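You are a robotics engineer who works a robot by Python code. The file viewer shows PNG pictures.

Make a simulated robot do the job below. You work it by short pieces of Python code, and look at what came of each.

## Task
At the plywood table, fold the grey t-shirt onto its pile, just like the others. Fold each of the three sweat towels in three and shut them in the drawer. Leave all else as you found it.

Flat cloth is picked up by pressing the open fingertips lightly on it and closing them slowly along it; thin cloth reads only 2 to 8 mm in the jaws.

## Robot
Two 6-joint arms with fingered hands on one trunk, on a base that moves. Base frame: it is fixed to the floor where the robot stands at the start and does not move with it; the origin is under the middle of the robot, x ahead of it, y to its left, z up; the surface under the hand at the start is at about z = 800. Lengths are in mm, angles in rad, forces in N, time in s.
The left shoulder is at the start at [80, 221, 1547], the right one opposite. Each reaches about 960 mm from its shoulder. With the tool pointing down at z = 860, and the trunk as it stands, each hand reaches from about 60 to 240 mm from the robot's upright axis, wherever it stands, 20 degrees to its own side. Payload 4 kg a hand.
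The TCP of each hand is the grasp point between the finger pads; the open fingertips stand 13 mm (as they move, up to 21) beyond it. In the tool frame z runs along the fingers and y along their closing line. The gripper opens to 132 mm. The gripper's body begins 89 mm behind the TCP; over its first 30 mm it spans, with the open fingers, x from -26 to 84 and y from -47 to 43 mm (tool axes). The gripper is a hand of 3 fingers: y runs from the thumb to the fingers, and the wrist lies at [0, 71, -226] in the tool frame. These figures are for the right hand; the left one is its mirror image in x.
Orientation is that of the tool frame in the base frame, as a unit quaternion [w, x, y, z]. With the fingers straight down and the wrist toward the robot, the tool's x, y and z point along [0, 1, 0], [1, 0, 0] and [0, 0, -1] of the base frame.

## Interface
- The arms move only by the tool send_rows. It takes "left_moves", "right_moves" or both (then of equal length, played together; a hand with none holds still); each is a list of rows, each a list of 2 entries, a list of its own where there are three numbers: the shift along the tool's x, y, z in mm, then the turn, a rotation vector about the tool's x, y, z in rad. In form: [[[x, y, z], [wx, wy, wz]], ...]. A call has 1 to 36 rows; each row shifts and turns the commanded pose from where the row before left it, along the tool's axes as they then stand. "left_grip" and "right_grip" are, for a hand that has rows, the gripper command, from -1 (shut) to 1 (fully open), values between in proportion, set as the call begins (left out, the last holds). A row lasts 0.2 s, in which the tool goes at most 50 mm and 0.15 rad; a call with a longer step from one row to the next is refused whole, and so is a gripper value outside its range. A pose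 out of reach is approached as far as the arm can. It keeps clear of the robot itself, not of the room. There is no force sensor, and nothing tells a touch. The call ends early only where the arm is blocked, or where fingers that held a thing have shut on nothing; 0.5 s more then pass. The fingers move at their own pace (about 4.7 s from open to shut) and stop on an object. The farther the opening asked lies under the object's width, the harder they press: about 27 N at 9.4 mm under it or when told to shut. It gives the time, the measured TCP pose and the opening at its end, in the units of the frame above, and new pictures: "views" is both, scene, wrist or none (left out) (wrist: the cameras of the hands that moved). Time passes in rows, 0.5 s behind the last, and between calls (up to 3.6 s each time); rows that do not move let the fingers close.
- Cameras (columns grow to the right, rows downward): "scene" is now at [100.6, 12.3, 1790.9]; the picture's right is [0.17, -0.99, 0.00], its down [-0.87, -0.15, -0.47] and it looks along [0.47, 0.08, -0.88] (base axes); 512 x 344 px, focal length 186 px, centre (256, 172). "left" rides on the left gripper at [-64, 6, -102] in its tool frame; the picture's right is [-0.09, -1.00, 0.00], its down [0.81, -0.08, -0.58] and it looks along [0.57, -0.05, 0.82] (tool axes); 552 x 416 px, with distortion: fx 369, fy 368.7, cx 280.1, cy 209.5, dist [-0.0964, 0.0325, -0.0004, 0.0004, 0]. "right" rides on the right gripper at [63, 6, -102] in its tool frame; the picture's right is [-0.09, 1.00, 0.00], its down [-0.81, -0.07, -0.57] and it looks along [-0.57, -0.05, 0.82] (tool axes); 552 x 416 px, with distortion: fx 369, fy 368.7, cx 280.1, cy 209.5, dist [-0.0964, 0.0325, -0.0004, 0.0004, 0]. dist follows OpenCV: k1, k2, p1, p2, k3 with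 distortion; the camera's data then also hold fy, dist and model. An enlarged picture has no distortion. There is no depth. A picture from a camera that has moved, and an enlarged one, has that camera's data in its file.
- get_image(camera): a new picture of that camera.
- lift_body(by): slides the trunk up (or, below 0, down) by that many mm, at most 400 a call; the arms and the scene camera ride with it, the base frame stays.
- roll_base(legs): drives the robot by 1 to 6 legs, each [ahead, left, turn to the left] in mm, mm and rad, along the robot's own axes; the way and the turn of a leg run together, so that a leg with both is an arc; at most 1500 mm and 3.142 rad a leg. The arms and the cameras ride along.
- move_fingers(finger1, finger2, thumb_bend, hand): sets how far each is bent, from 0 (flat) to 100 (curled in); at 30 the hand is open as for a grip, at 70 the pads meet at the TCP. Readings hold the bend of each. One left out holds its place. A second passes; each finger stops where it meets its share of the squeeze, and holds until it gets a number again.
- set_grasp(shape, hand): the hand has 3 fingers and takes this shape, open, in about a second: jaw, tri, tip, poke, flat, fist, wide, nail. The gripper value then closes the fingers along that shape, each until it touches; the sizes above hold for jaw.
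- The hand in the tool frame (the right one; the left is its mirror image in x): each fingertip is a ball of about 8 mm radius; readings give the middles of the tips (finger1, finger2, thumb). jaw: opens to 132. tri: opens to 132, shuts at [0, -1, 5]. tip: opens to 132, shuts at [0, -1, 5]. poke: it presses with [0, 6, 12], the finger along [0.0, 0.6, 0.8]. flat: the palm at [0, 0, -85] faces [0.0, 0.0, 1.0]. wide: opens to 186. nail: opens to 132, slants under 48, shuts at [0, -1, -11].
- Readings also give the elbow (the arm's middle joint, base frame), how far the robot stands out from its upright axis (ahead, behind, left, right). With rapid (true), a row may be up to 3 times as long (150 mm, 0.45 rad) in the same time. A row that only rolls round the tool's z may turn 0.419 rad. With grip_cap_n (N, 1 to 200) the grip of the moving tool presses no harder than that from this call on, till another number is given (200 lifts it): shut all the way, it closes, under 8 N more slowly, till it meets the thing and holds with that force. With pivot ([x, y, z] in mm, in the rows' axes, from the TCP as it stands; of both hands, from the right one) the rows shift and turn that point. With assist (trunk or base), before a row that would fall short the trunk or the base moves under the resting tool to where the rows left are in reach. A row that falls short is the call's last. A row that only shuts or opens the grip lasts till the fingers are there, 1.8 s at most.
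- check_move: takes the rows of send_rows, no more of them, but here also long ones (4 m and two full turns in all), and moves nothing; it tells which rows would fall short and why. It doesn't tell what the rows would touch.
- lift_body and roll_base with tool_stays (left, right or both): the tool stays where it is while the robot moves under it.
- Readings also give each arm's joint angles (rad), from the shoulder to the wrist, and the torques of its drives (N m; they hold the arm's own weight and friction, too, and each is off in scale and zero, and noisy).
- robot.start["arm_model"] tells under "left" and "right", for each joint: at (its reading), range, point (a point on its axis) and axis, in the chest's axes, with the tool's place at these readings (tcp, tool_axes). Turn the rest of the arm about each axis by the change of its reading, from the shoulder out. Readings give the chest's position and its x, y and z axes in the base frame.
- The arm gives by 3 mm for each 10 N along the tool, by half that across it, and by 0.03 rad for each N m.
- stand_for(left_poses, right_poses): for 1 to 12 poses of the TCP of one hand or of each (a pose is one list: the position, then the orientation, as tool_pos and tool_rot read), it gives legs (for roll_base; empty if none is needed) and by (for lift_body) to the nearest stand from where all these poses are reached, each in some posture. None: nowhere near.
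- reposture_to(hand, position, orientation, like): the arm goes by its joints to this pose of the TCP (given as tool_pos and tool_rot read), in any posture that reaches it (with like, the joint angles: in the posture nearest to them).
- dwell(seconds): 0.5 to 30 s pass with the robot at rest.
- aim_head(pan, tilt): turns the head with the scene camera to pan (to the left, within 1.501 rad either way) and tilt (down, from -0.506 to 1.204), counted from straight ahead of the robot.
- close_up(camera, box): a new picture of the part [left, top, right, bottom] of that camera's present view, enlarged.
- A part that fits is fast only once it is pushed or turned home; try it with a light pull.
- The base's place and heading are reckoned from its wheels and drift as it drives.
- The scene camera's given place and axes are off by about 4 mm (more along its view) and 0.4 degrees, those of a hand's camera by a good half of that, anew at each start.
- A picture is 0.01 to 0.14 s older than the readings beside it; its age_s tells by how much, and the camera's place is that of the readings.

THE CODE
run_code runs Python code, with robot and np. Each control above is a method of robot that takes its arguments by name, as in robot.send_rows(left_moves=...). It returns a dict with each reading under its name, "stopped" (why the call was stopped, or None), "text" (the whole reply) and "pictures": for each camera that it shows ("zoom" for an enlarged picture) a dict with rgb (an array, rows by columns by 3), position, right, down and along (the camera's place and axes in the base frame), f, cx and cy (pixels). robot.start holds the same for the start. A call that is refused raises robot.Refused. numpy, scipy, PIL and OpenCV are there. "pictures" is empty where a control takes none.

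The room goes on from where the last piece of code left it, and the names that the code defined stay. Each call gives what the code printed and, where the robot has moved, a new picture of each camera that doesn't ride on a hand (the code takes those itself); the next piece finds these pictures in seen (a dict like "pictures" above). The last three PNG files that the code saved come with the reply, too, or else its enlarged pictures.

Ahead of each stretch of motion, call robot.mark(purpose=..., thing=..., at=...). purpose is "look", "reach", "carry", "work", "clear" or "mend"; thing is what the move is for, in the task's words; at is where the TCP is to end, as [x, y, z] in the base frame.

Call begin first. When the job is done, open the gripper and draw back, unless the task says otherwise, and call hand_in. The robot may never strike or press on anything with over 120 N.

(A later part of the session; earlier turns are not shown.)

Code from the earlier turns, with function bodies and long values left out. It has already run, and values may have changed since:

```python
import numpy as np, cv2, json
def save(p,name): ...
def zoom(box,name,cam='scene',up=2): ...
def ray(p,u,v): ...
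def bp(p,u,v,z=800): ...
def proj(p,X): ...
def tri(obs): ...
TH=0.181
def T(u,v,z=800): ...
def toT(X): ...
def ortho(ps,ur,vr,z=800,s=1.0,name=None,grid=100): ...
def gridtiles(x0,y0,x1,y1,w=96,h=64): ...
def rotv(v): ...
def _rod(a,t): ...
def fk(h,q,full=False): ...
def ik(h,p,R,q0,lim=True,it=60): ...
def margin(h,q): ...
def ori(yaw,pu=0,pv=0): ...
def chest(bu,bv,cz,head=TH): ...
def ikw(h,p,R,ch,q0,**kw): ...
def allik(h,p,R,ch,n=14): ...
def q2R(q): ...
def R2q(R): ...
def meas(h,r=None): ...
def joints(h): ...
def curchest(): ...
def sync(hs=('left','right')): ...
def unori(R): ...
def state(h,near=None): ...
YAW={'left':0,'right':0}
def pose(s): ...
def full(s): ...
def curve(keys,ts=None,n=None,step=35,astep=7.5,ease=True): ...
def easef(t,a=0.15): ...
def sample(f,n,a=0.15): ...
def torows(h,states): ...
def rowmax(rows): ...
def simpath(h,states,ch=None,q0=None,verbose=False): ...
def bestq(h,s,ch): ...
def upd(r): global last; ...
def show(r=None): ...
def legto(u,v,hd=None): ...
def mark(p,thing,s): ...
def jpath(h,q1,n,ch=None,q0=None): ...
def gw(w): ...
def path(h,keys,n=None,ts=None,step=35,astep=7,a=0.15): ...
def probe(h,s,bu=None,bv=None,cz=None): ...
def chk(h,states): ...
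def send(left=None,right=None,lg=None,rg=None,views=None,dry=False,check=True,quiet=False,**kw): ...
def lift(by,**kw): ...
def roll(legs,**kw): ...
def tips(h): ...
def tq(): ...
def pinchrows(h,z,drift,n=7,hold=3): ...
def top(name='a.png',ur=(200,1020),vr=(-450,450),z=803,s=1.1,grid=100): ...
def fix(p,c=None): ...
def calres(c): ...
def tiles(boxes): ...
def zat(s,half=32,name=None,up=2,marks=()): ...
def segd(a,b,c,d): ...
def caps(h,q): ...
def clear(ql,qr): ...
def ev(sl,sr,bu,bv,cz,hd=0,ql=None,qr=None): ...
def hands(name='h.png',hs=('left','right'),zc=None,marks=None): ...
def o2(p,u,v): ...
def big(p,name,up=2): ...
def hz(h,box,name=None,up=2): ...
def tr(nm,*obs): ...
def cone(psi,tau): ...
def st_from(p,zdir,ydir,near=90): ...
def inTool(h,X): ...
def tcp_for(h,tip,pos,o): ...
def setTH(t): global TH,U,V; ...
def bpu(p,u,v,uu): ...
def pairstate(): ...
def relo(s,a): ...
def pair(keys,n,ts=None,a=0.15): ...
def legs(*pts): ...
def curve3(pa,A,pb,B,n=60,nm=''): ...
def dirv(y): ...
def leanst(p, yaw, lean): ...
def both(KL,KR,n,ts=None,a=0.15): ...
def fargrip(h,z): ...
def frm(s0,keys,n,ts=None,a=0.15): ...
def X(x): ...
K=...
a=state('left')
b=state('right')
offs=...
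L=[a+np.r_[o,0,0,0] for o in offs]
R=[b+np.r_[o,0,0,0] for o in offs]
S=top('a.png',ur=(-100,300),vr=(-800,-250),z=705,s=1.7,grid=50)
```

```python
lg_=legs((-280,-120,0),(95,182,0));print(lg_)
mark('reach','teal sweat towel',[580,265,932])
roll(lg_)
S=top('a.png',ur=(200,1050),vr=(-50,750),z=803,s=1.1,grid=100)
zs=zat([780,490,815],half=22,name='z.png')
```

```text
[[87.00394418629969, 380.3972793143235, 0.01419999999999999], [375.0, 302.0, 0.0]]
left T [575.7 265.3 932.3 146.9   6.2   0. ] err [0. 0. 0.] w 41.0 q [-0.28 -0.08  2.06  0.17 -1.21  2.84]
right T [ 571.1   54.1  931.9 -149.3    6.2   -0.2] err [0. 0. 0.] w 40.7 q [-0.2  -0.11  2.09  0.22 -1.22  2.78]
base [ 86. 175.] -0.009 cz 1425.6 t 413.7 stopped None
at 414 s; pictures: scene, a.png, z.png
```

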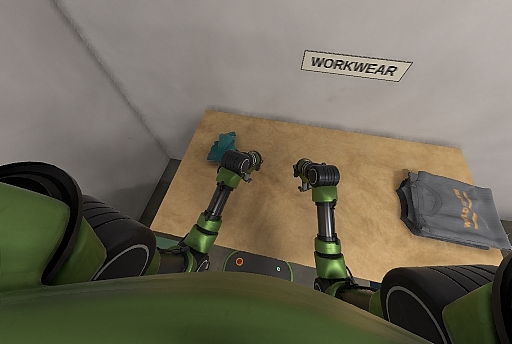

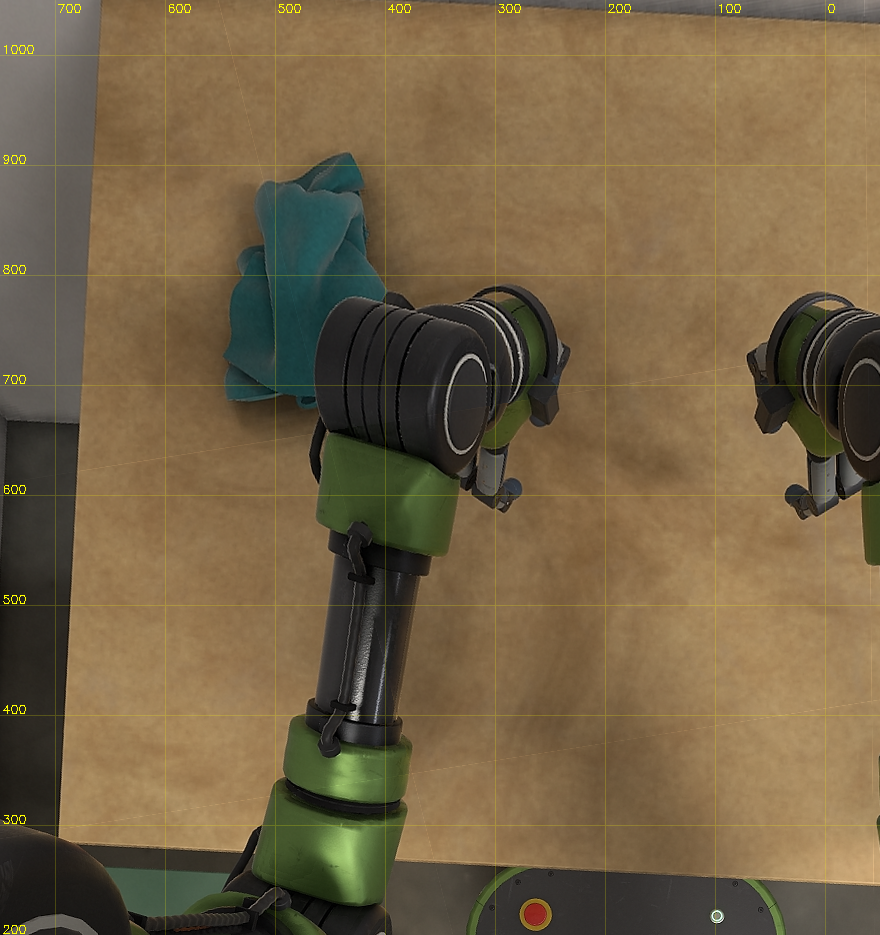

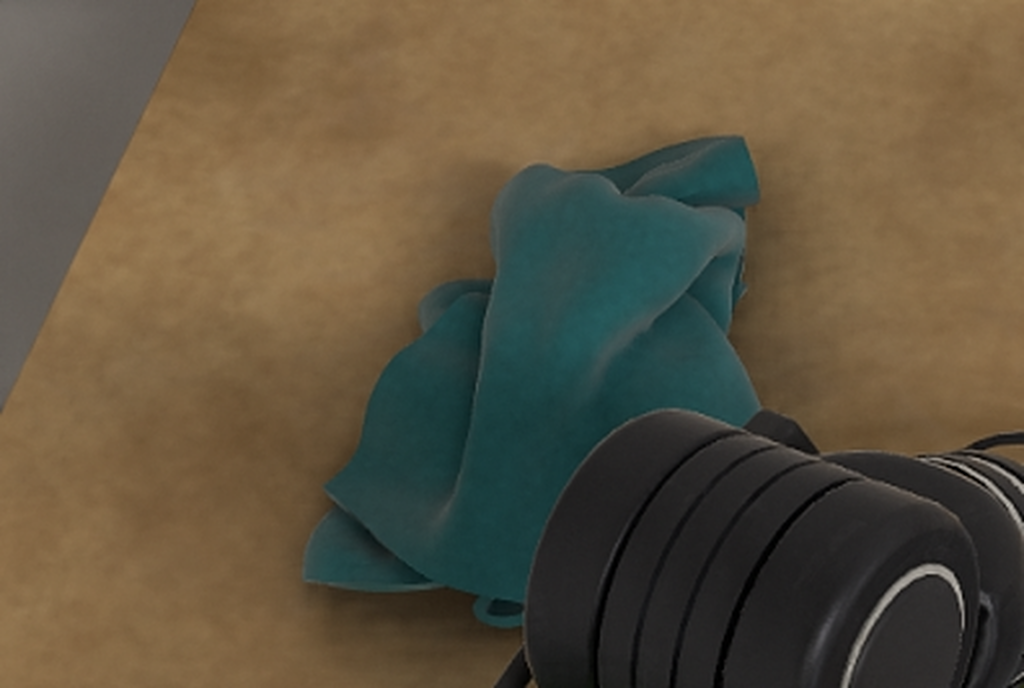

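```python
p1=T(282.5,697,803);p2=T(246,-40,803);p3=T(1048,659,803)
e=(p1-p2)[:2];ang=np.arctan2(e[1],e[0])-np.pi/2;e2=(p3-p1)[:2];print(ang,np.arctan2(e2[1],e2[0]),TH)
old=TH;newTH=(ang+np.arctan2(e2[1],e2[0]))/2
setTH(newTH)
for h in YAW: YAW[h]+=np.degrees(old-newTH)
sync();show()
print(toT(p1),toT(p2),toT(p3))
S=top('a.png',ur=(150,1100),vr=(-900,780),z=803,s=0.7,grid=100)
for z in (820,830,840): print(toT(bp(*o2(zs,326,488),z)).round())
```

```text
0.09571532941434557 0.09559995714257184 0.1452
left T [561.9 293.5 932.3 149.7   6.2   0.3] err [0. 0. 0.] w 41.0 q [-0.28 -0.08  2.06  0.17 -1.21  2.84]
right T [ 567.8   82.3  931.9 -146.5    6.2    0.1] err [0. 0. 0.] w 40.7 q [-0.2  -0.11  2.09  0.22 -1.22  2.78]
base [ 78. 179.] 0.04 cz 1425.6 t 413.7 stopped None
[247.64 710.13 803.  ] [247.68 -27.77 803.  ] [1014.08  710.09  803.  ]
[688. 574. 820.]
[682. 570. 830.]
[676. 565. 840.]
at 414 s; pictures: a.png
```

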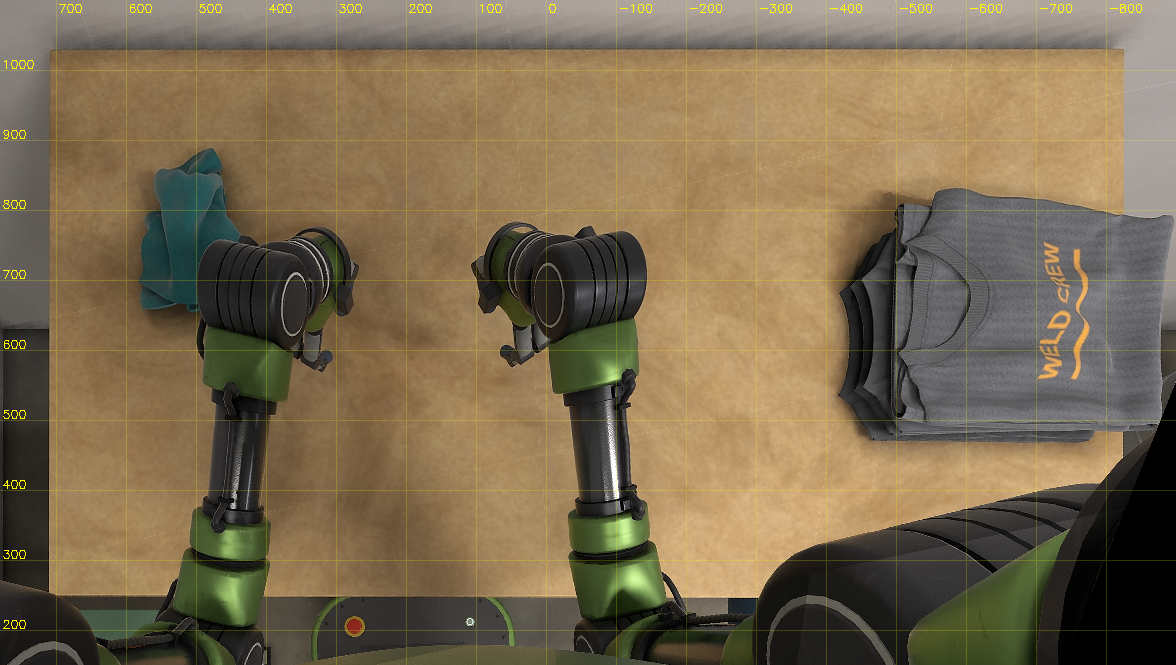

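```python
sA=leanst([680,572,888],120,22);print(sA)
L=path('left',[[625,450,935,135,9,-8],sA],n=12)
send(L,dry=True)
mark('reach','teal sweat towel',sA)
send(L)
H=hands('h.png');zs=zat([740,530,820],half=22,name='z.png')
```

```text
[680.   572.   888.   120.    11.   -19.05]
left 12 rows max [31.44  0.07] {'q': array([ 0.53,  0.47,  1.1 ,  1.08, -1.61,  1.55]), 'margin': array([1.34, 1.08, 0.52, 1.78, 0.39, 0.21]), 'err': np.float64(0.0001), 'elbow': 1049, 'dq': np.float64(0.17)}
every row is in reach
left T [679.  571.9 888.4 120.2  11.1 -19. ] err [-1.  -0.1  0.4] w 41.0 q [ 0.53  0.45  1.14  1.08 -1.62  1.56]
right T [ 567.    82.7  932.2 -146.5    6.2    0.1] err [-0.8  0.4  0.3] w 40.7 q [-0.2  -0.12  2.1   0.22 -1.22  2.78]
base [ 78. 179.] 0.04 cz 1425.6 t 417.2 stopped None
at 417 s; pictures: scene, h.png, z.png
```

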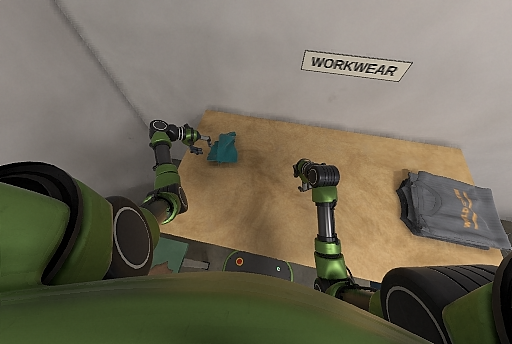

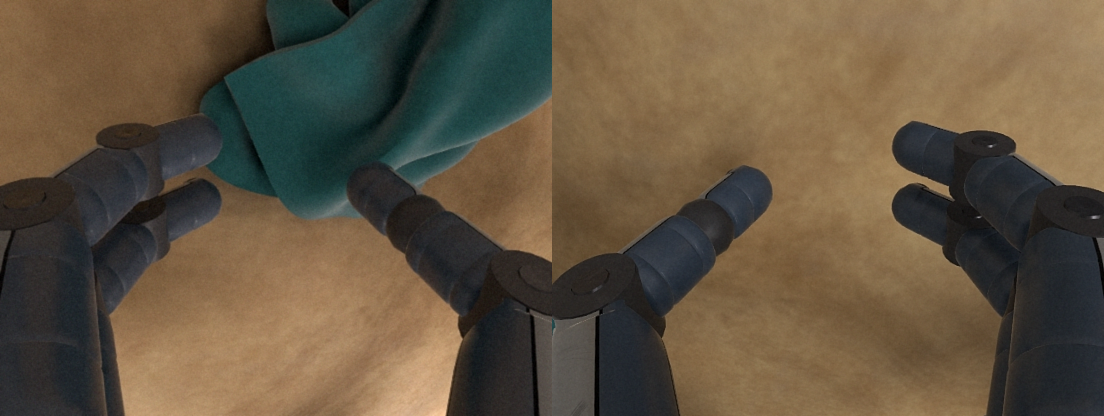

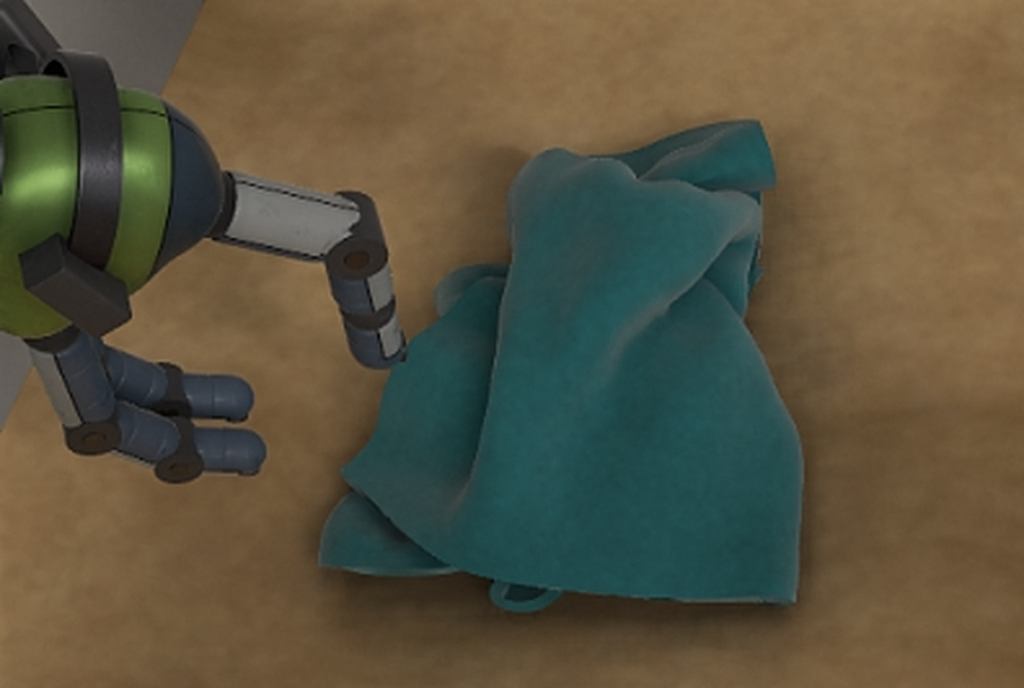

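```python
zl=hz('left',[180,20,400,230],'zl.png',up=2)
A=tr('A',o2(zs,342,472),(H['left'],225,77))
tr('lowcorner',o2(zs,320,565),(H['left'],212,172))
```

```text
A [692.6 577.5 812.3] [-0. -0.] [-0.1  0. ]
lowcorner [648.9 565.6 823.9] [ 3.2 -1.8] [-5.   1.5]
at 417 s; pictures: zl.png
```

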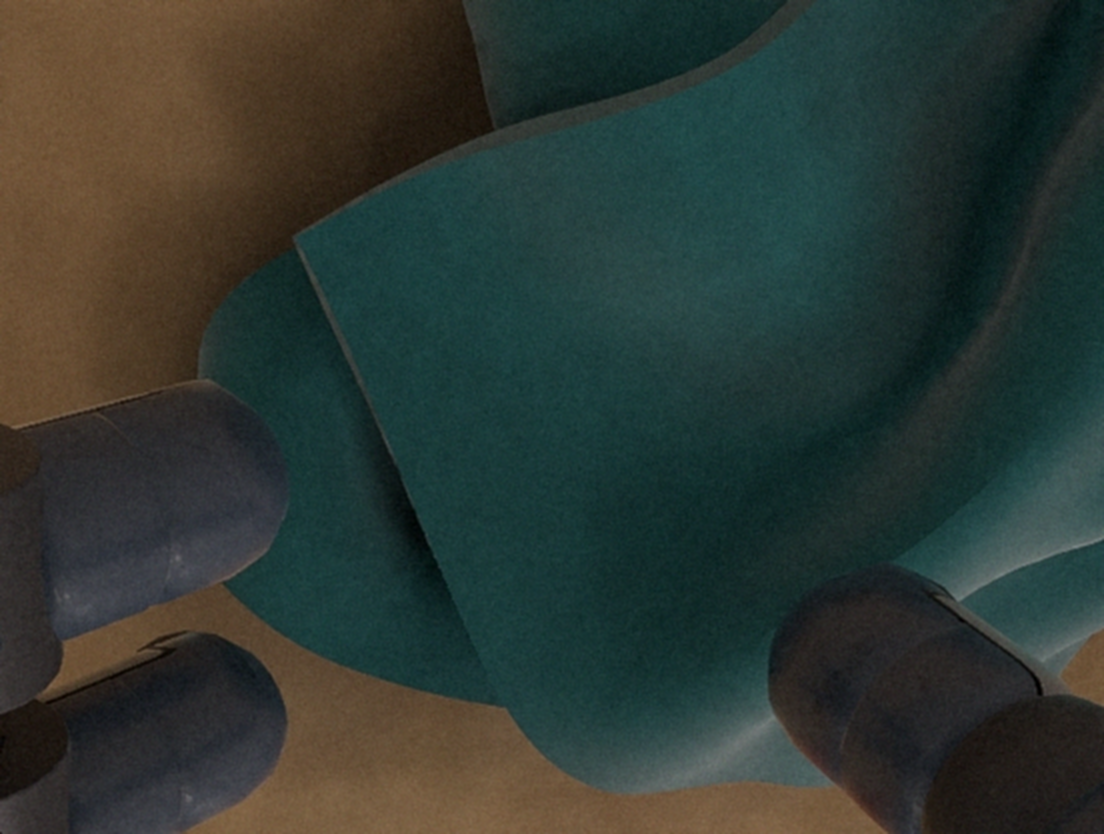

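```python
curve3(zl,[(300,240),(380,192),(495,142),(600,112),(700,78),(780,20)],zs,[(342,472),(355,460),(368,446),(378,425),(382,400),(392,372),(410,345),(440,318)],nm='short')
curve3(zl,[(322,295),(350,360),(385,440),(420,520),(465,615),(510,705),(590,785)],zs,[(342,472),(358,490),(378,508),(400,528),(422,547),(455,568),(520,587)],nm='long')
curve3(zl,[(270,260),(225,295),(200,350),(260,620),(380,680),(480,703)],zs,[(352,492),(338,504),(328,520),(321,545),(320,565),(360,570),(400,572),(450,567)],nm='low')
for z in (803,812,820):print(z,[toT(bp(*o2(zl,*p),z)).round() for p in [(465,10),(492,120),(225,295),(200,365)]])
```

```text
short (300, 240) [692.5 577.3 812.7] 0.7 [342. 472.]
short (380, 192) [702.3 572.  814.1] 0.6 [365. 450.]
short (495, 142) [714.2 567.6 824.4] 0.3 [381. 409.]
short (600, 112) [722.8 564.  835.4] 1.5 [392. 372.]
short (700, 78) [730.7 559.3 840.9] 0.5 [408. 349.]
short (780, 20) [740.  554.9 841.1] 1.6 [428. 329.]
long (322, 295) [687.8 570.1 809.5] 0.3 [359. 491.]
long (350, 360) [682.8 563.7 812.3] 0.1 [370. 501.]
long (385, 440) [676.6 555.7 816.2] 0.2 [384. 513.]
long (420, 520) [669.9 546.8 819.4] 0.2 [400. 528.]
long (465, 615) [661.6 535.  823.4] 0.2 [422. 547.]
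long (510, 705) [654.6 525.5 831. ] 0.3 [438. 557.]
long (590, 785) [648.7 507.4 834.1] 0.7 [481. 576.]
low (270, 260) [687.6 576.1 804.2] 0.2 [346. 497.]
low (225, 295) [676.  568.4 774.8] 0.4 [374. 571.]
low (200, 350) [673.6 578.7 805.1] 0.1 [326. 526.]
low (260, 620) [653.4 566.1 832.9] 0.2 [323. 536.]
low (380, 680) [658.6 557.6 849.6] 0.3 [341. 501.]
low (480, 703) [651.7 527.4 827.3] 0.5 [432. 569.]
803 [array([725., 569., 803.]), array([716., 559., 803.]), array([681., 578., 803.]), array([671., 577., 803.])]
812 [array([724., 573., 812.]), array([716., 563., 812.]), array([682., 582., 812.]), array([673., 580., 812.])]
820 [array([724., 576., 820.]), array([716., 567., 820.]), array([684., 585., 820.]), array([675., 583., 820.])]
at 417 s; pictures: none, as the robot has not moved
```

```python
d=dirv(72);l=dirv(-18)
zd=np.r_[-d*np.tan(np.radians(23))+l*np.tan(np.radians(16)),-1]
oA=st_from([0,0,0],zd,[d[0],d[1],0],near=72)[3:]
Em=np.array([692.5,577.3])+32*l
fA=np.r_[Em+15*d,826]
sA=tcp_for('left','fingers',fA,oA);print(sA)
L=path('left',[sA+[-4,6,22,8,0,0],sA],n=9)
send(L,dry=True)
send(L)
H=hands('h.png');zs=zat([720,560,820],half=18,name='z.png');print(tips('left'))
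```

```text
[715.95 560.29 840.39  68.84   7.49 -26.07]
left 9 rows max [15.82  0.12] {'q': array([ 0.46,  0.93,  0.16,  0.79, -1.85,  0.48]), 'margin': array([1.34, 1.22, 0.13, 1.77, 0.16, 1.49]), 'err': np.float64(0.1779), 'elbow': 1114, 'dq': np.float64(0.42)}
left hand would fall short: row 6, 7, 8, 9 (row 6: the arm is stretched; short by 7.0 mm and 0.105 rad; no clear posture reaches the last pose from here; it does with the base 0.0 mm ahead and 200.0 to the left and the trunk moved by -150.0; it does with the tool turned by [0.489, -0.105, 0.14] rad about the base axes; with assist the robot looks for a place from which the rows are in reach)
left hand would fall short: row 6, 7, 8, 9 (row 6: the arm is stretched; short by 7.0 mm and 0.105 rad; no clear posture reaches the last pose from here; it does with the base 0.0 mm ahead and 200.0 to the left and the trunk moved by -150.0; it does with the tool turned by [0.489, -0.105, 0.14] rad about the base axes; with assist the robot looks for a place from which the rows are in reach)
Traceback (most recent call last):
  File "code150", line 9, in <module>
    send(L)
    ~~~~^^^
  File "code15", line 14, in send
    if bad and not dry: raise RuntimeError('would fall short')
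                        ^^^^^^^^^^^^^^^^^^^^^^^^^^^^^^^^^^^^^^
RuntimeError: would fall short
at 417 s; pictures: scene
```

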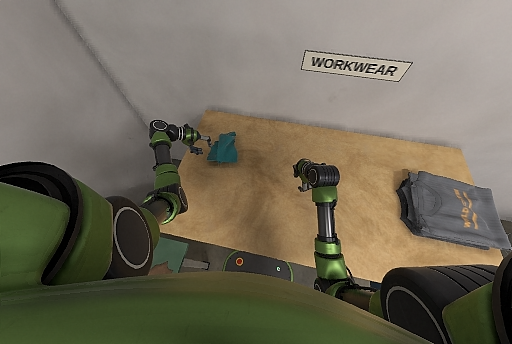

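```python
c0,Rc=curchest()
def oAf(yaw,ln,lat):
    d=dirv(yaw);l=dirv(yaw-90)
    zd=np.r_[-d*np.tan(np.radians(ln))+l*np.tan(np.radians(lat)),-1]
    return st_from([0,0,0],zd,[d[0],d[1],0],near=yaw)[3:]
for dz in (0,-60):
  for yaw in (75,85,95):
    for ln in (10,16,22):
      for lat in (14,22):
        s=tcp_for('left','fingers',np.r_[Em+12*dirv(yaw),820],oAf(yaw,ln,lat))
        q,e=ikw('left',*pose(s),(c0+[0,0,dz],Rc),joints('left'))
        if e<.002: print(dz,yaw,ln,lat,s.round(),margin('left',q).round(2))
```

```text
0 75 10 22 [715. 554. 829.  73.  19. -15.] [1.43 1.46 0.52 2.04 0.3  2.43]
0 85 10 14 [719. 553. 829.  84.  13. -11.] [1.46 1.46 0.54 2.03 0.37 2.18]
0 85 10 22 [718. 553. 829.  83.  21. -11.] [1.43 1.58 0.74 1.98 0.37 2.24]
0 85 16 22 [717. 554. 831.  82.  20. -17.] [1.41 1.48 0.54 1.93 0.34 2.33]
0 95 10 14 [722. 553. 829.  94.  15.  -9.] [1.46 1.56 0.73 1.99 0.44 2.  ]
0 95 10 22 [720. 552. 829.  93.  23.  -8.] [1.44 1.65 0.89 1.94 0.48 2.08]
0 95 16 14 [721. 554. 832.  93.  15. -14.] [1.43 1.49 0.57 1.91 0.41 2.09]
0 95 16 22 [719. 553. 831.  92.  23. -13.] [1.41 1.61 0.77 1.87 0.42 2.15]
0 95 22 22 [718. 555. 833.  91.  23. -19.] [1.38 1.53 0.59 1.81 0.38 2.25]
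-60 75 10 14 [717. 554. 829.  74.  11. -13.] [1.46 1.46 0.73 2.06 0.12 2.16]
-60 75 10 22 [715. 554. 829.  73.  19. -15.] [1.43 1.55 0.87 2.   0.13 2.23]
-60 75 16 14 [716. 555. 832.  73.   9. -19.] [1.44 1.34 0.48 2.03 0.12 2.25]
-60 75 16 22 [715. 555. 831.  72.  17. -20.] [1.41 1.47 0.69 1.96 0.1  2.3 ]
-60 75 22 22 [714. 557. 833.  71.  15. -26.] [1.39 1.32 0.39 1.95 0.1  2.43]
-60 85 10 14 [719. 553. 829.  84.  13. -11.] [1.46 1.54 0.87 2.01 0.2  1.99]
-60 85 10 22 [718. 553. 829.  83.  21. -11.] [1.43 1.63 1.01 1.96 0.23 2.07]
-60 85 16 14 [719. 554. 832.  83.  12. -17.] [1.43 1.47 0.73 1.94 0.17 2.05]
-60 85 16 22 [717. 554. 831.  82.  20. -17.] [1.41 1.58 0.89 1.89 0.19 2.13]
-60 85 22 14 [718. 556. 834.  82.  11. -23.] [1.4  1.37 0.5  1.89 0.16 2.15]
-60 85 22 22 [716. 556. 833.  81.  19. -23.] [1.38 1.5  0.72 1.84 0.15 2.19]
-60 95 10 14 [722. 553. 829.  94.  15.  -9.] [1.46 1.61 1.   1.98 0.3  1.84]
-60 95 10 22 [720. 552. 829.  93.  23.  -8.] [1.44 1.61 1.12 1.94 0.35 1.93]
-60 95 16 14 [721. 554. 832.  93.  15. -14.] [1.43 1.57 0.9  1.89 0.27 1.89]
-60 95 16 22 [719. 553. 831.  92.  23. -13.] [1.41 1.65 1.03 1.86 0.31 1.97]
-60 95 22 14 [720. 555. 834.  92.  15. -20.] [1.4  1.51 0.76 1.82 0.23 1.95]
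-60 95 22 22 [718. 555. 833.  91.  23. -19.] [1.38 1.61 0.92 1.79 0.26 2.03]
at 417 s; pictures: none, as the robot has not moved
```

```python
curve3(zl,[(780,590),(880,470),(990,320),(1030,240),(1095,100)],zs,[(450,535),(468,490),(480,440),(490,390),(498,340),(508,270),(512,220)],nm='ridge')
for z in (820,830):print(z,[toT(bp(*o2(zl,*p),z)).round() for p in [(640,560),(780,470),(900,380),(960,220),(1030,50)]])
for z in (830,838):print('hump',z,[toT(bp(*o2(zl,*p),z)).round() for p in [(560,230),(700,280),(800,240)]])
```

```text
ridge (780, 590) [690.3 517.6 852.5] 0.6 [480. 441.]
ridge (880, 470) [708.7 519.3 855.6] 1.8 [489. 393.]
ridge (990, 320) [728.8 522.1 858.7] 1.2 [498. 339.]
ridge (1030, 240) [737.1 523.8 857.5] 2.5 [500. 323.]
ridge (1095, 100) [751.5 526.9 856.4] 0.7 [505. 291.]
820 [array([679., 512., 820.]), array([700., 501., 820.]), array([720., 492., 820.]), array([741., 501., 820.]), array([761., 508., 820.])]
830 [array([681., 520., 830.]), array([701., 509., 830.]), array([719., 501., 830.]), array([739., 509., 830.]), array([758., 516., 830.])]
hump 830 [array([710., 558., 830.]), array([715., 538., 830.]), array([725., 529., 830.])]
hump 838 [array([711., 562., 838.]), array([715., 543., 838.]), array([725., 535., 838.])]
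at 417 s; pictures: none, as the robot has not moved
```

```python
def tcpf(fpos,o,w):
    R=ori(*np.radians(o));return np.r_[np.array(fpos,float)-toT(R@np.array([0,w/2+8,5.])),o]
oA=oAf(82,20,30);d=dirv(78);l=dirv(-18)
Em=np.array([692.5,577.3])+35*l
sA=tcpf(np.r_[Em+17*d,822],oA,88);print(sA)
R_=ori(*np.radians(oA));print([ (sA[:3]+toT(R_@np.array(t))).round() for t in ([12,52,5],[-12,52,5],[0,-52,5])])
L=path('left',[sA+[-14,12,34,14,-6,0],sA+[-2,4,10,2,-1,0],sA],n=13,ts=[0,5,8,10])
send(L,dry=True)
for k in ([-14*d[0],-14*d[1],0],[-30*d[0],-30*d[1],25]):
    print(simpath('left',[sA+np.r_[k,0,0,0]],q0=simpath('left',L)['q']))
print(simpath('left',[tcpf(np.r_[Em-15*d,850],oA,0)],q0=simpath('left',L)['q']))
```

```text
[712.53 536.91 839.67  77.28  26.2  -22.16]
[array([719., 585., 816.]), array([740., 582., 828.]), array([700., 487., 849.])]
left 13 rows max [9.5  0.11] {'q': array([ 0.47,  0.6 ,  0.69,  1.  , -1.73,  0.56]), 'margin': array([1.34, 1.56, 0.65, 1.74, 0.23, 1.48]), 'err': np.float64(0.0002), 'elbow': 1109, 'dq': np.float64(0.11)}
every row is in reach
{'q': array([ 0.46,  0.56,  0.77,  1.01, -1.74,  0.6 ]), 'margin': array([1.41, 1.61, 0.73, 1.85, 0.27, 2.41]), 'err': np.float64(0.0), 'elbow': 1128, 'dq': np.float64(0.08)}
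{'q': array([ 0.43,  0.48,  0.97,  1.04, -1.78,  0.72]), 'margin': array([1.43, 1.63, 0.93, 1.82, 0.23, 2.29]), 'err': np.float64(0.0), 'elbow': 1111, 'dq': np.float64(0.28)}
{'q': array([ 0.48,  0.62,  0.71,  1.01, -1.76,  0.59]), 'margin': array([1.38, 1.55, 0.68, 1.86, 0.25, 2.42]), 'err': np.float64(0.0), 'elbow': 1143, 'dq': np.float64(0.03)}
at 417 s; pictures: scene
```

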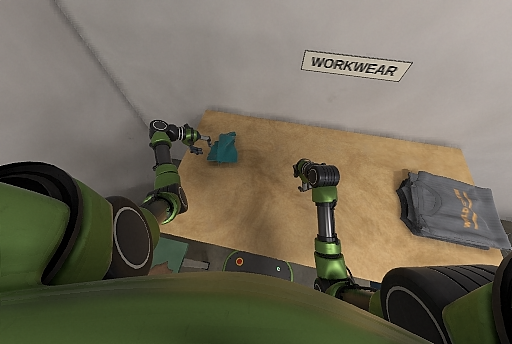

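```python
mark('reach','teal sweat towel',sA)
send(L,lg=88)
H=hands('h.png',hs=('left',));zs=zat([720,550,820],half=18,name='z.png');print(tips('left'))
```

```text
left T [712.4 537.2 840.1  77.3  26.3 -22.2] err [-0.2  0.3  0.4] w 87.5 q [ 0.48  0.57  0.74  1.01 -1.75  0.57]
right T [ 567.    82.7  932.2 -146.5    6.2    0.1] err [-0.8  0.4  0.3] w 40.7 q [-0.2  -0.12  2.1   0.22 -1.22  2.78]
base [ 78. 179.] 0.04 cz 1425.6 t 420.3 stopped None
[[739.19 582.82 829.22]
 [718.95 585.23 816.72]
 [699.54 486.52 850.37]]
at 420 s; pictures: scene, h.png, z.png
```

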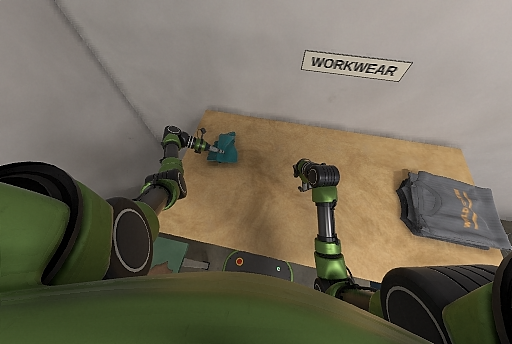

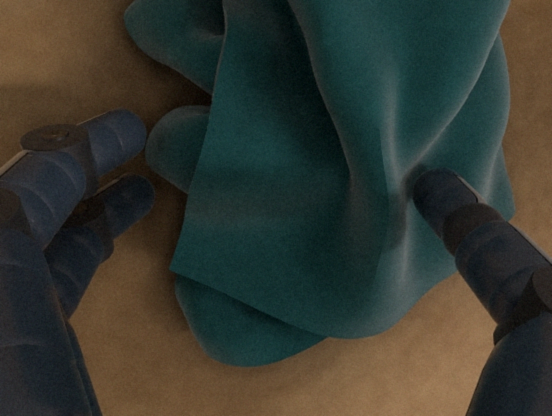

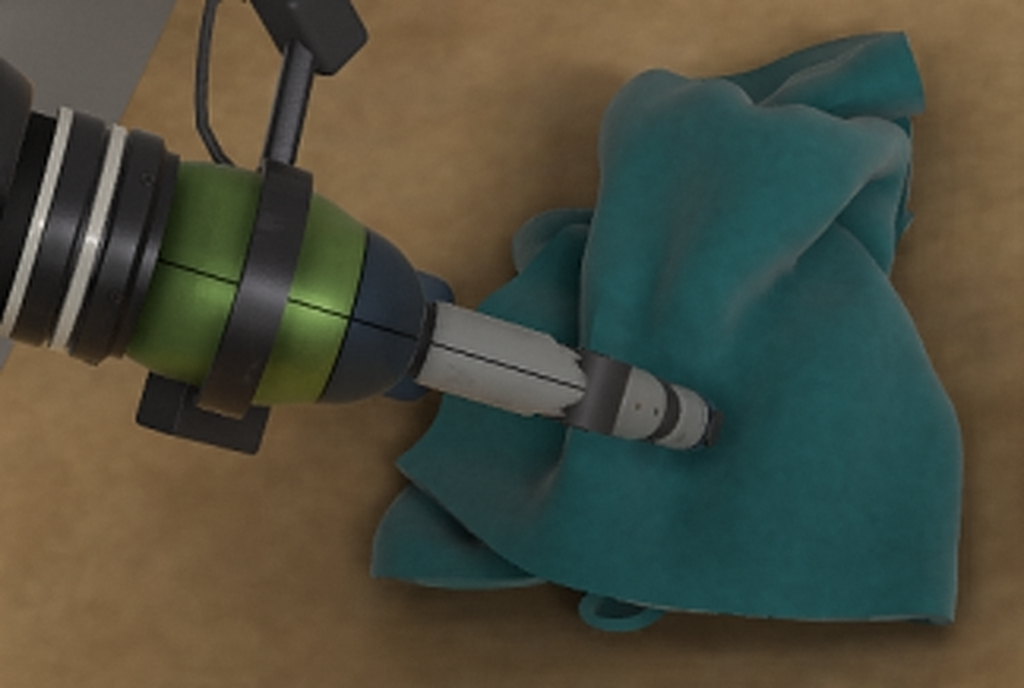

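```python
zl3=hz('left',[110,60,290,300],'zl.png',up=2)
tr('A',o2(zl,297,238),(H['left'],170,268),o2(zs,398,464))
print(toT(H['left']['position']))
def c3(pa,A,pb,B,nm):  # pb raw pixels
    B=np.array(B,float);curve3(pa,A,pb,(B+.5)*2-.5,nm=nm)
c3(zl,[(300,240),(380,192),(495,142),(600,112),(700,78),(780,20)],H['left'],[(170,268),(180,235),(187,200),(196,165),(206,130),(213,95),(221,50),(226,20),(222,0)],'short')
c3(zl,[(322,295),(350,360),(385,440),(420,520),(465,615),(510,705)],H['left'],[(170,268),(210,285),(250,304),(290,323),(330,336),(360,338)],'long')
for z in (805,812,820):print(z,[toT(bp(H['left'],*p,z)).round() for p in [(146,152),(165,115),(165,180),(190,106)]])
```

```text
A [691.6 577.6 813.2] [-1.6  4.1] [-0. -3.] [-0.8 -0. ]
[724.58 572.41 955.4 ]
short (300, 240) [692.5 576.1 809.7] 2.1 [346. 519.]
short (380, 192) [702.3 570.8 810.8] 1.3 [362. 465.]
short (495, 142) [714.4 566.  821. ] 1.6 [374. 401.]
short (600, 112) [722.5 563.2 833.8] 2.0 [386. 356.]
short (700, 78) [731.  558.9 840.3] 1.5 [403. 293.]
short (780, 20) [740.1 554.5 840.3] 0.6 [419. 230.]
long (322, 295) [689.6 574.7 820.4] 1.8 [360. 545.]
long (350, 360) [684.4 567.9 821.4] 0.2 [404. 564.]
long (385, 440) [678.5 560.3 825.1] 0.3 [455. 587.]
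long (420, 520) [672.  552.  828.6] 1.6 [511. 613.]
long (465, 615) [665.5 543.3 835.5] 0.7 [573. 643.]
long (510, 705) [657.9 532.  839.1] 1.7 [645. 668.]
805 [array([735., 576., 805.]), array([748., 566., 805.]), array([723., 572., 805.]), array([749., 556., 805.])]
812 [array([735., 576., 812.]), array([747., 566., 812.]), array([723., 572., 812.]), array([748., 556., 812.])]
820 [array([734., 576., 820.]), array([745., 567., 820.]), array([723., 572., 820.]), array([747., 557., 820.])]
at 420 s; pictures: zl.png
```

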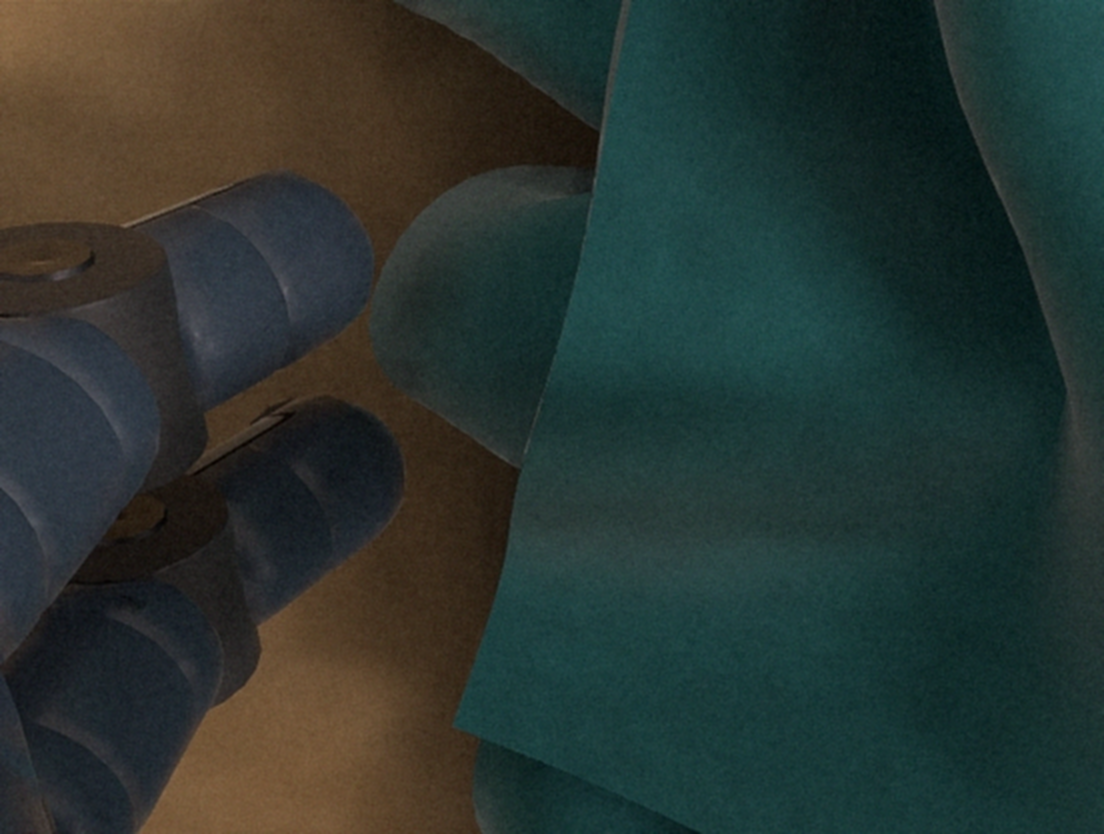

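```python
a=state('left');d=dirv(75);l=dirv(-15)
def off(i,z,s=0,dy=0): return a+np.r_[-i*d+s*l,z,dy,0,0]
L=[off(8,0,0,-1),off(18,0,0,-2.5),off(26,1,0,-4),off(32,4,0,-5),off(36,10,-1,-5),off(39,18,-2,-5),off(41,25,-3,-5),off(42,28,-4,-5)]
send(L)
H=hands('h.png',hs=('left',));zs=zat([720,550,820],half=18,name='z.png');print(tips('left'))
```

```text
left T [697.7 496.9 867.4  72.6  26.4 -22.2] err [-0.1 -0.4 -0.3] w 87.6 q [ 0.42  0.43  1.07  1.02 -1.83  0.69]
right T [ 567.    82.5  932.2 -146.5    6.2    0.1] err [-0.8  0.2  0.3] w 40.7 q [-0.2  -0.12  2.1   0.22 -1.22  2.78]
base [ 78. 179.] 0.04 cz 1425.6 t 422.3 stopped None
[[727.79 540.98 859.04]
 [708.18 545.19 846.03]
 [681.16 446.9  875.39]]
at 422 s; pictures: scene, h.png, z.png
```

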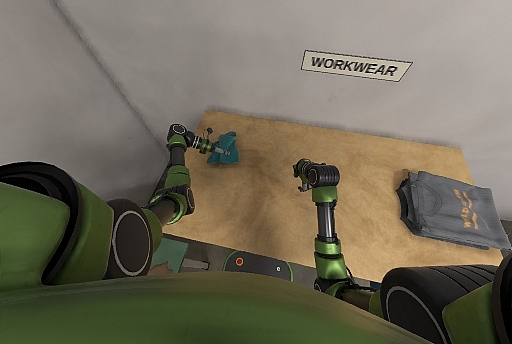

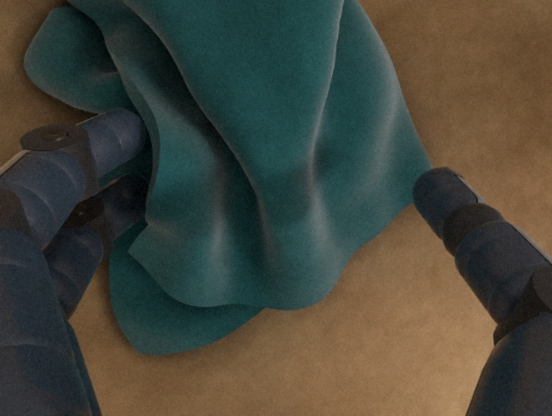

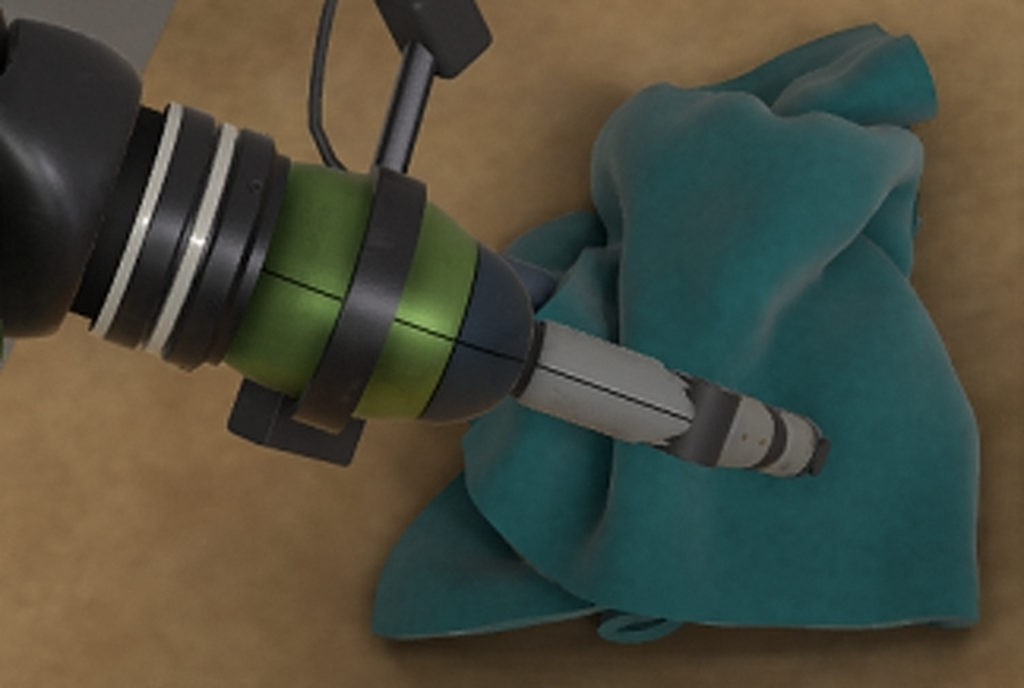

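```python
zl4=hz('left',[70,80,350,320],'zl.png',up=2)
def c4(A,B,nm): curve3(H['left'],(np.array(A,float)+.5)*2-.5,zs,B,nm=nm)
c4([(128,252),(150,275),(185,304),(230,306),(290,310),(330,293)],[(468,428),(463,455),(470,490),(500,532),(545,578),(600,608),(680,620),(760,625)],'long')
c4([(258,230),(250,180),(215,120),(185,75),(160,35)],[(600,545),(608,480),(612,420),(618,340),(620,260),(620,215),(598,190)],'ridge')
c4([(155,170),(145,130),(132,95),(115,60)],[(510,400),(540,330),(565,275),(582,252),(608,245)],'short')
print(toT(H['left']['position']))
```

```text
long [256.5 504.5] [688.9 553.8 828.9] 3.6 [463. 455.]
long [300.5 550.5] [680.  547.  843.7] 1.4 [463. 455.]
long [370.5 608.5] [665.9 538.5 847. ] 0.4 [473. 494.]
long [460.5 612.5] [655.6 523.  837.6] 1.1 [520. 552.]
long [580.5 620.5] [644.2 499.  836.4] 0.4 [592. 603.]
long [660.5 586.5] [644.3 479.6 835.8] 0.8 [658. 617.]
ridge [516.5 460.5] [683.6 504.2 846.3] 0.6 [609. 465.]
ridge [500.5 360.5] [703.7 505.1 865.7] 0.5 [616. 367.]
ridge [430.5 240.5] [724.9 510.6 865.2] 1.1 [619. 305.]
ridge [370.5 150.5] [740.8 515.4 865.9] 1.0 [620. 256.]
ridge [320.5  70.5] [754.3 519.4 865.2] 0.5 [620. 219.]
short [310.5 340.5] [715.5 533.1 857.5] 0.2 [538. 334.]
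short [290.5 260.5] [728.7 532.4 857.2] 0.8 [554. 299.]
short [264.5 190.5] [741.6 533.  853.8] 0.5 [569. 270.]
short [230.5 120.5] [758.7 535.8 840.1] 0.4 [586. 251.]
[708.61 527.33 984.3 ]
at 422 s; pictures: zl.png
```

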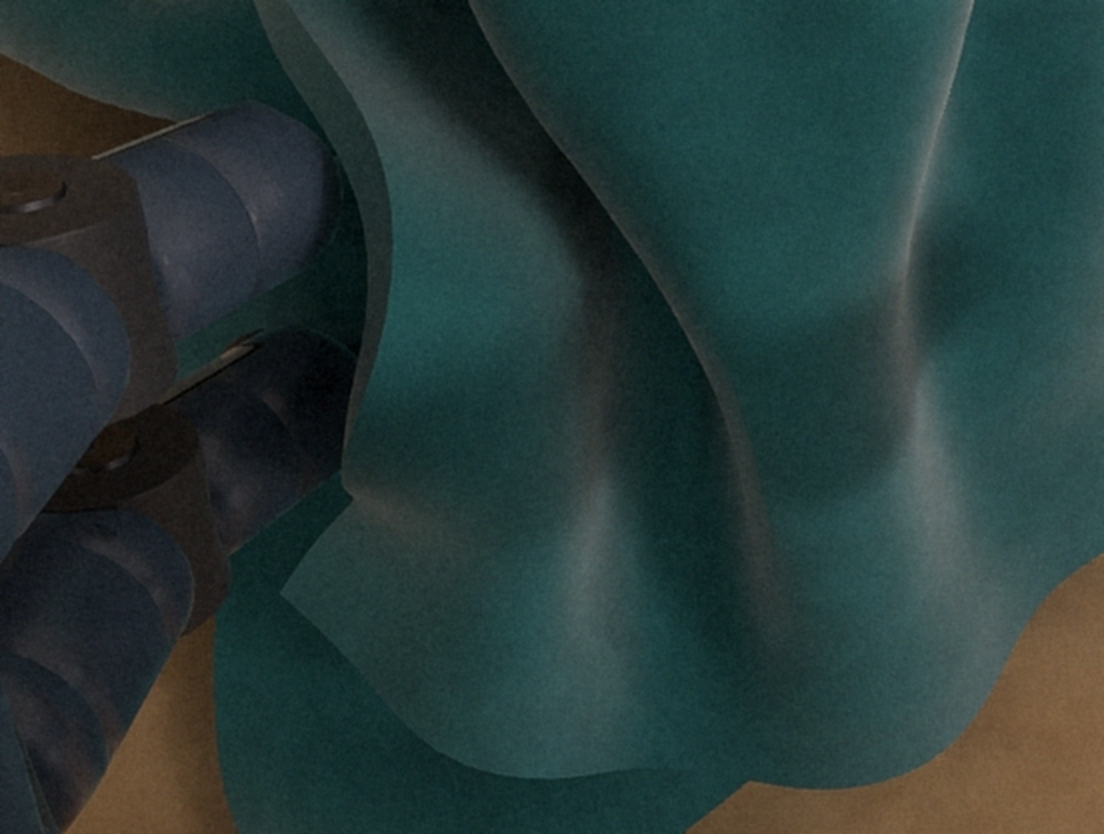

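```python
t=tips('left');fm=(t[0]+t[1])/2;print(fm)
def tipsat(s,w):
    R_=ori(*np.radians(s[3:]));return np.array([s[:3]+toT(R_@np.array(t)) for t in ([12,w/2+8,5],[-12,w/2+8,5],[0,-w/2-8,5])]).round()
f2=fm+np.r_[-13*dirv(-15)-4*dirv(70),-2]
for yaw,ln,lat in ((70,24,28),(70,28,28),(66,24,30),(74,28,26),(74,32,30),(62,22,30)):
    o=oAf(yaw,ln,lat);s=tcpf(f2,o,0);r=simpath('left',[tcpf(f2,o,60),s])
    print((yaw,ln,lat),s.round(),r['err'],r['margin'].round(2),[tipsat(tcpf(f2,o,w),w)[2] for w in (50,30,15,0)],tipsat(s,0)[:2].tolist())
```

```text
[717.98 543.08 852.54]
(70, 24, 28) [699. 539. 857.  65.  17. -30.] 0.02 [1.39 1.24 0.07 1.91 0.03 2.48] [array([672., 489., 872.]), array([682., 505., 865.]), array([689., 517., 861.]), array([696., 530., 856.])] [[694.0, 546.0, 845.0], [714.0, 539.0, 856.0]]
(70, 28, 28) [699. 539. 858.  64.  16. -33.] 0.0748 [1.38 1.42 0.44 1.92 0.01 2.57] [array([671., 491., 875.]), array([681., 507., 868.]), array([689., 518., 862.]), array([696., 530., 857.])] [[694.0, 546.0, 845.0], [714.0, 539.0, 856.0]]
(66, 24, 30) [698. 539. 857.  60.  17. -32.] 0.0644 [1.39 1.26 0.12 1.95 0.01 2.59] [array([668., 491., 871.]), array([679., 507., 865.]), array([687., 519., 860.]), array([695., 530., 856.])] [[695.0, 547.0, 845.0], [714.0, 538.0, 857.0]]
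(74, 28, 26) [699. 539. 858.  68.  16. -32.] 0.0566 [1.38 1.4  0.4  1.87 0.04 2.46] [array([676., 489., 876.]), array([684., 505., 868.]), array([691., 517., 863.]), array([697., 530., 857.])] [[694.0, 546.0, 845.0], [714.0, 540.0, 856.0]]
(74, 32, 30) [699. 539. 858.  66.  18. -36.] 0.087 [1.36 1.41 0.4  1.87 0.02 2.6 ] [array([673., 491., 878.]), array([682., 507., 869.]), array([689., 519., 863.]), array([697., 530., 857.])] [[694.0, 546.0, 845.0], [714.0, 540.0, 857.0]]
(62, 22, 30) [698. 539. 857.  57.  16. -31.] 0.0561 [1.4  1.39 0.41 2.   0.   2.64] [array([665., 493., 869.]), array([677., 508., 864.]), array([686., 519., 859.]), array([695., 531., 855.])] [[695.0, 548.0, 845.0], [713.0, 538.0, 857.0]]
at 422 s; pictures: none, as the robot has not moved
```

```python
o0=state('left')[3:];o1=oAf(77,22,30)
def closerows(f0,f1,o0,o1,w0,w1,nsh=4,extra=1):
    n=int(np.ceil((w0-w1)/5.6))+extra;out=[]
    for i in range(n):
        t=min(1,(i+1)/nsh);w=max(w1,w0-5.6*(i+1))
        out.append(tcpf(f0+(f1-f0)*t,o0+(o1-o0)*t,w))
    return out
L=closerows(fm,f2,o0,o1,87.6,26,nsh=8,extra=0)
send(L,dry=True);print(simpath('left',[tcpf(f2,o1,0)],q0=simpath('left',L)['q']))
send(L,lg=26)
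H=hands('h.png',hs=('left',));zs=zat([720,550,820],half=18,name='z.png');print(tips('left'))
```

```text
left 11 rows max [3.34 0.01] {'q': array([ 0.48,  0.57,  0.8 ,  1.  , -1.88,  0.58]), 'margin': array([1.39, 1.6 , 0.77, 1.85, 0.12, 2.33]), 'err': np.float64(0.0003), 'elbow': 1106, 'dq': np.float64(0.05)}
every row is in reach
{'q': array([ 0.49,  0.62,  0.7 ,  0.98, -1.86,  0.53]), 'margin': array([1.38, 1.54, 0.66, 1.88, 0.15, 2.47]), 'err': np.float64(0.0001), 'elbow': 1143, 'dq': np.float64(0.11)}
left T [693.3 525.9 860.4  71.9  23.7 -26.1] err [-1.  -0.4 -0.2] w 19.3 q [ 0.48  0.54  0.85  1.01 -1.89  0.6 ]
right T [ 567.1   82.7  932.2 -146.5    6.2    0.1] err [-0.7  0.4  0.3] w 40.7 q [-0.2  -0.12  2.1   0.22 -1.22  2.78]
base [ 78. 179.] 0.04 cz 1425.6 t 424.8 stopped None
[[712.25 538.57 856.75]
 [691.74 541.85 845.05]
 [688.05 508.5  862.12]]
at 425 s; pictures: scene, h.png, z.png
```

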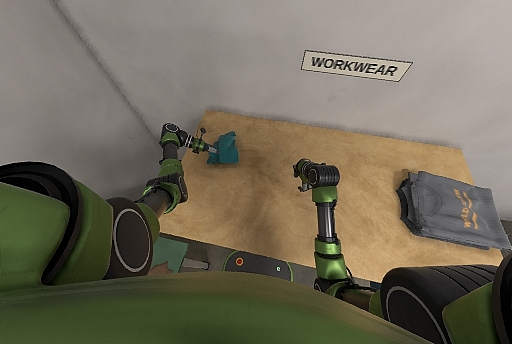

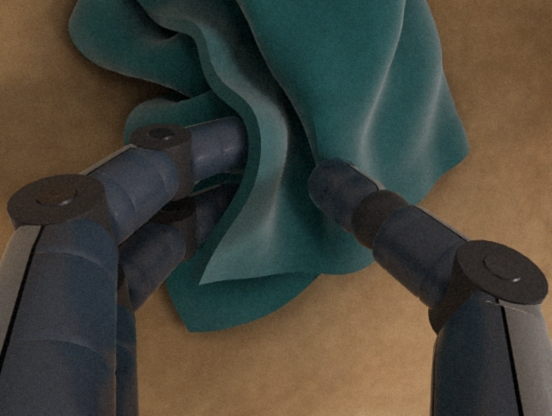

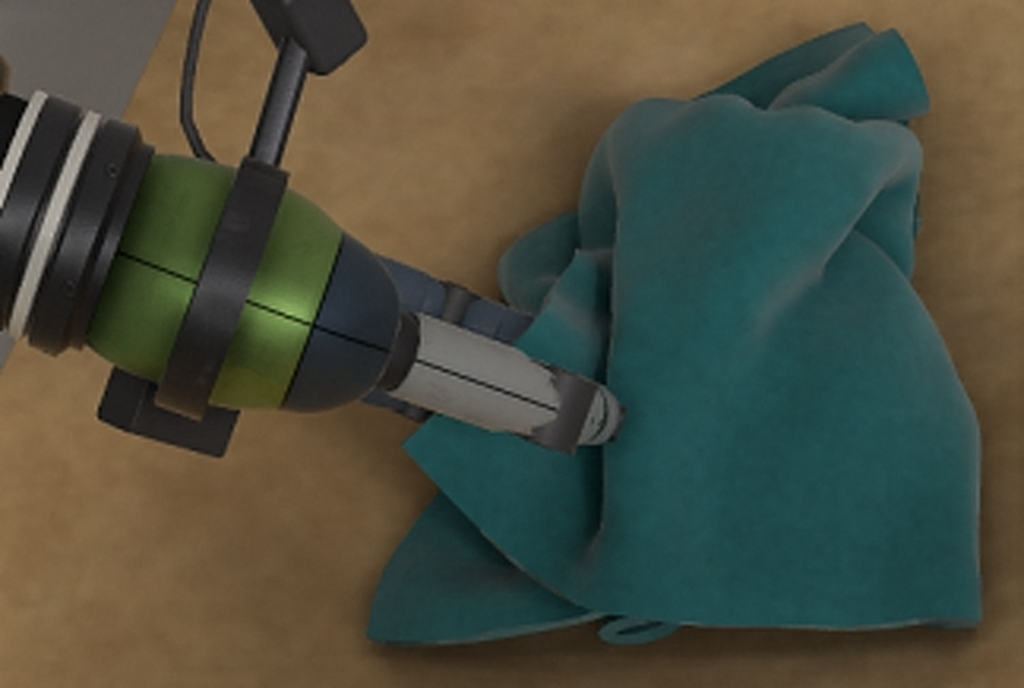

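```python
t=tips('left');fm=(t[0]+t[1])/2
f3=fm+np.r_[-6*dirv(-15)+1*dirv(75),1]
o=state('left')[3:]
L=closerows(fm,f3,o,o,19.3,0,nsh=3,extra=3)
send(L,lg=0)
H=hands('h.png',hs=('left',));zs=zat([720,550,820],half=18,name='z.png');print(tips('left'))
```

```text
left T [691.4 537.6 858.   71.9  23.7 -26.1] err [-0.1 -0.2 -0.3] w 9.5 q [ 0.5   0.56  0.81  1.   -1.89  0.57]
right T [ 567.    82.7  932.2 -146.5    6.2    0.1] err [-0.8  0.4  0.3] w 40.7 q [-0.2  -0.12  2.1   0.22 -1.22  2.78]
base [ 78. 179.] 0.04 cz 1425.6 t 426.4 stopped None
[[706.46 542.   859.3 ]
 [685.27 545.63 847.09]
 [689.11 533.08 859.53]]
at 426 s; pictures: scene, h.png, z.png
```

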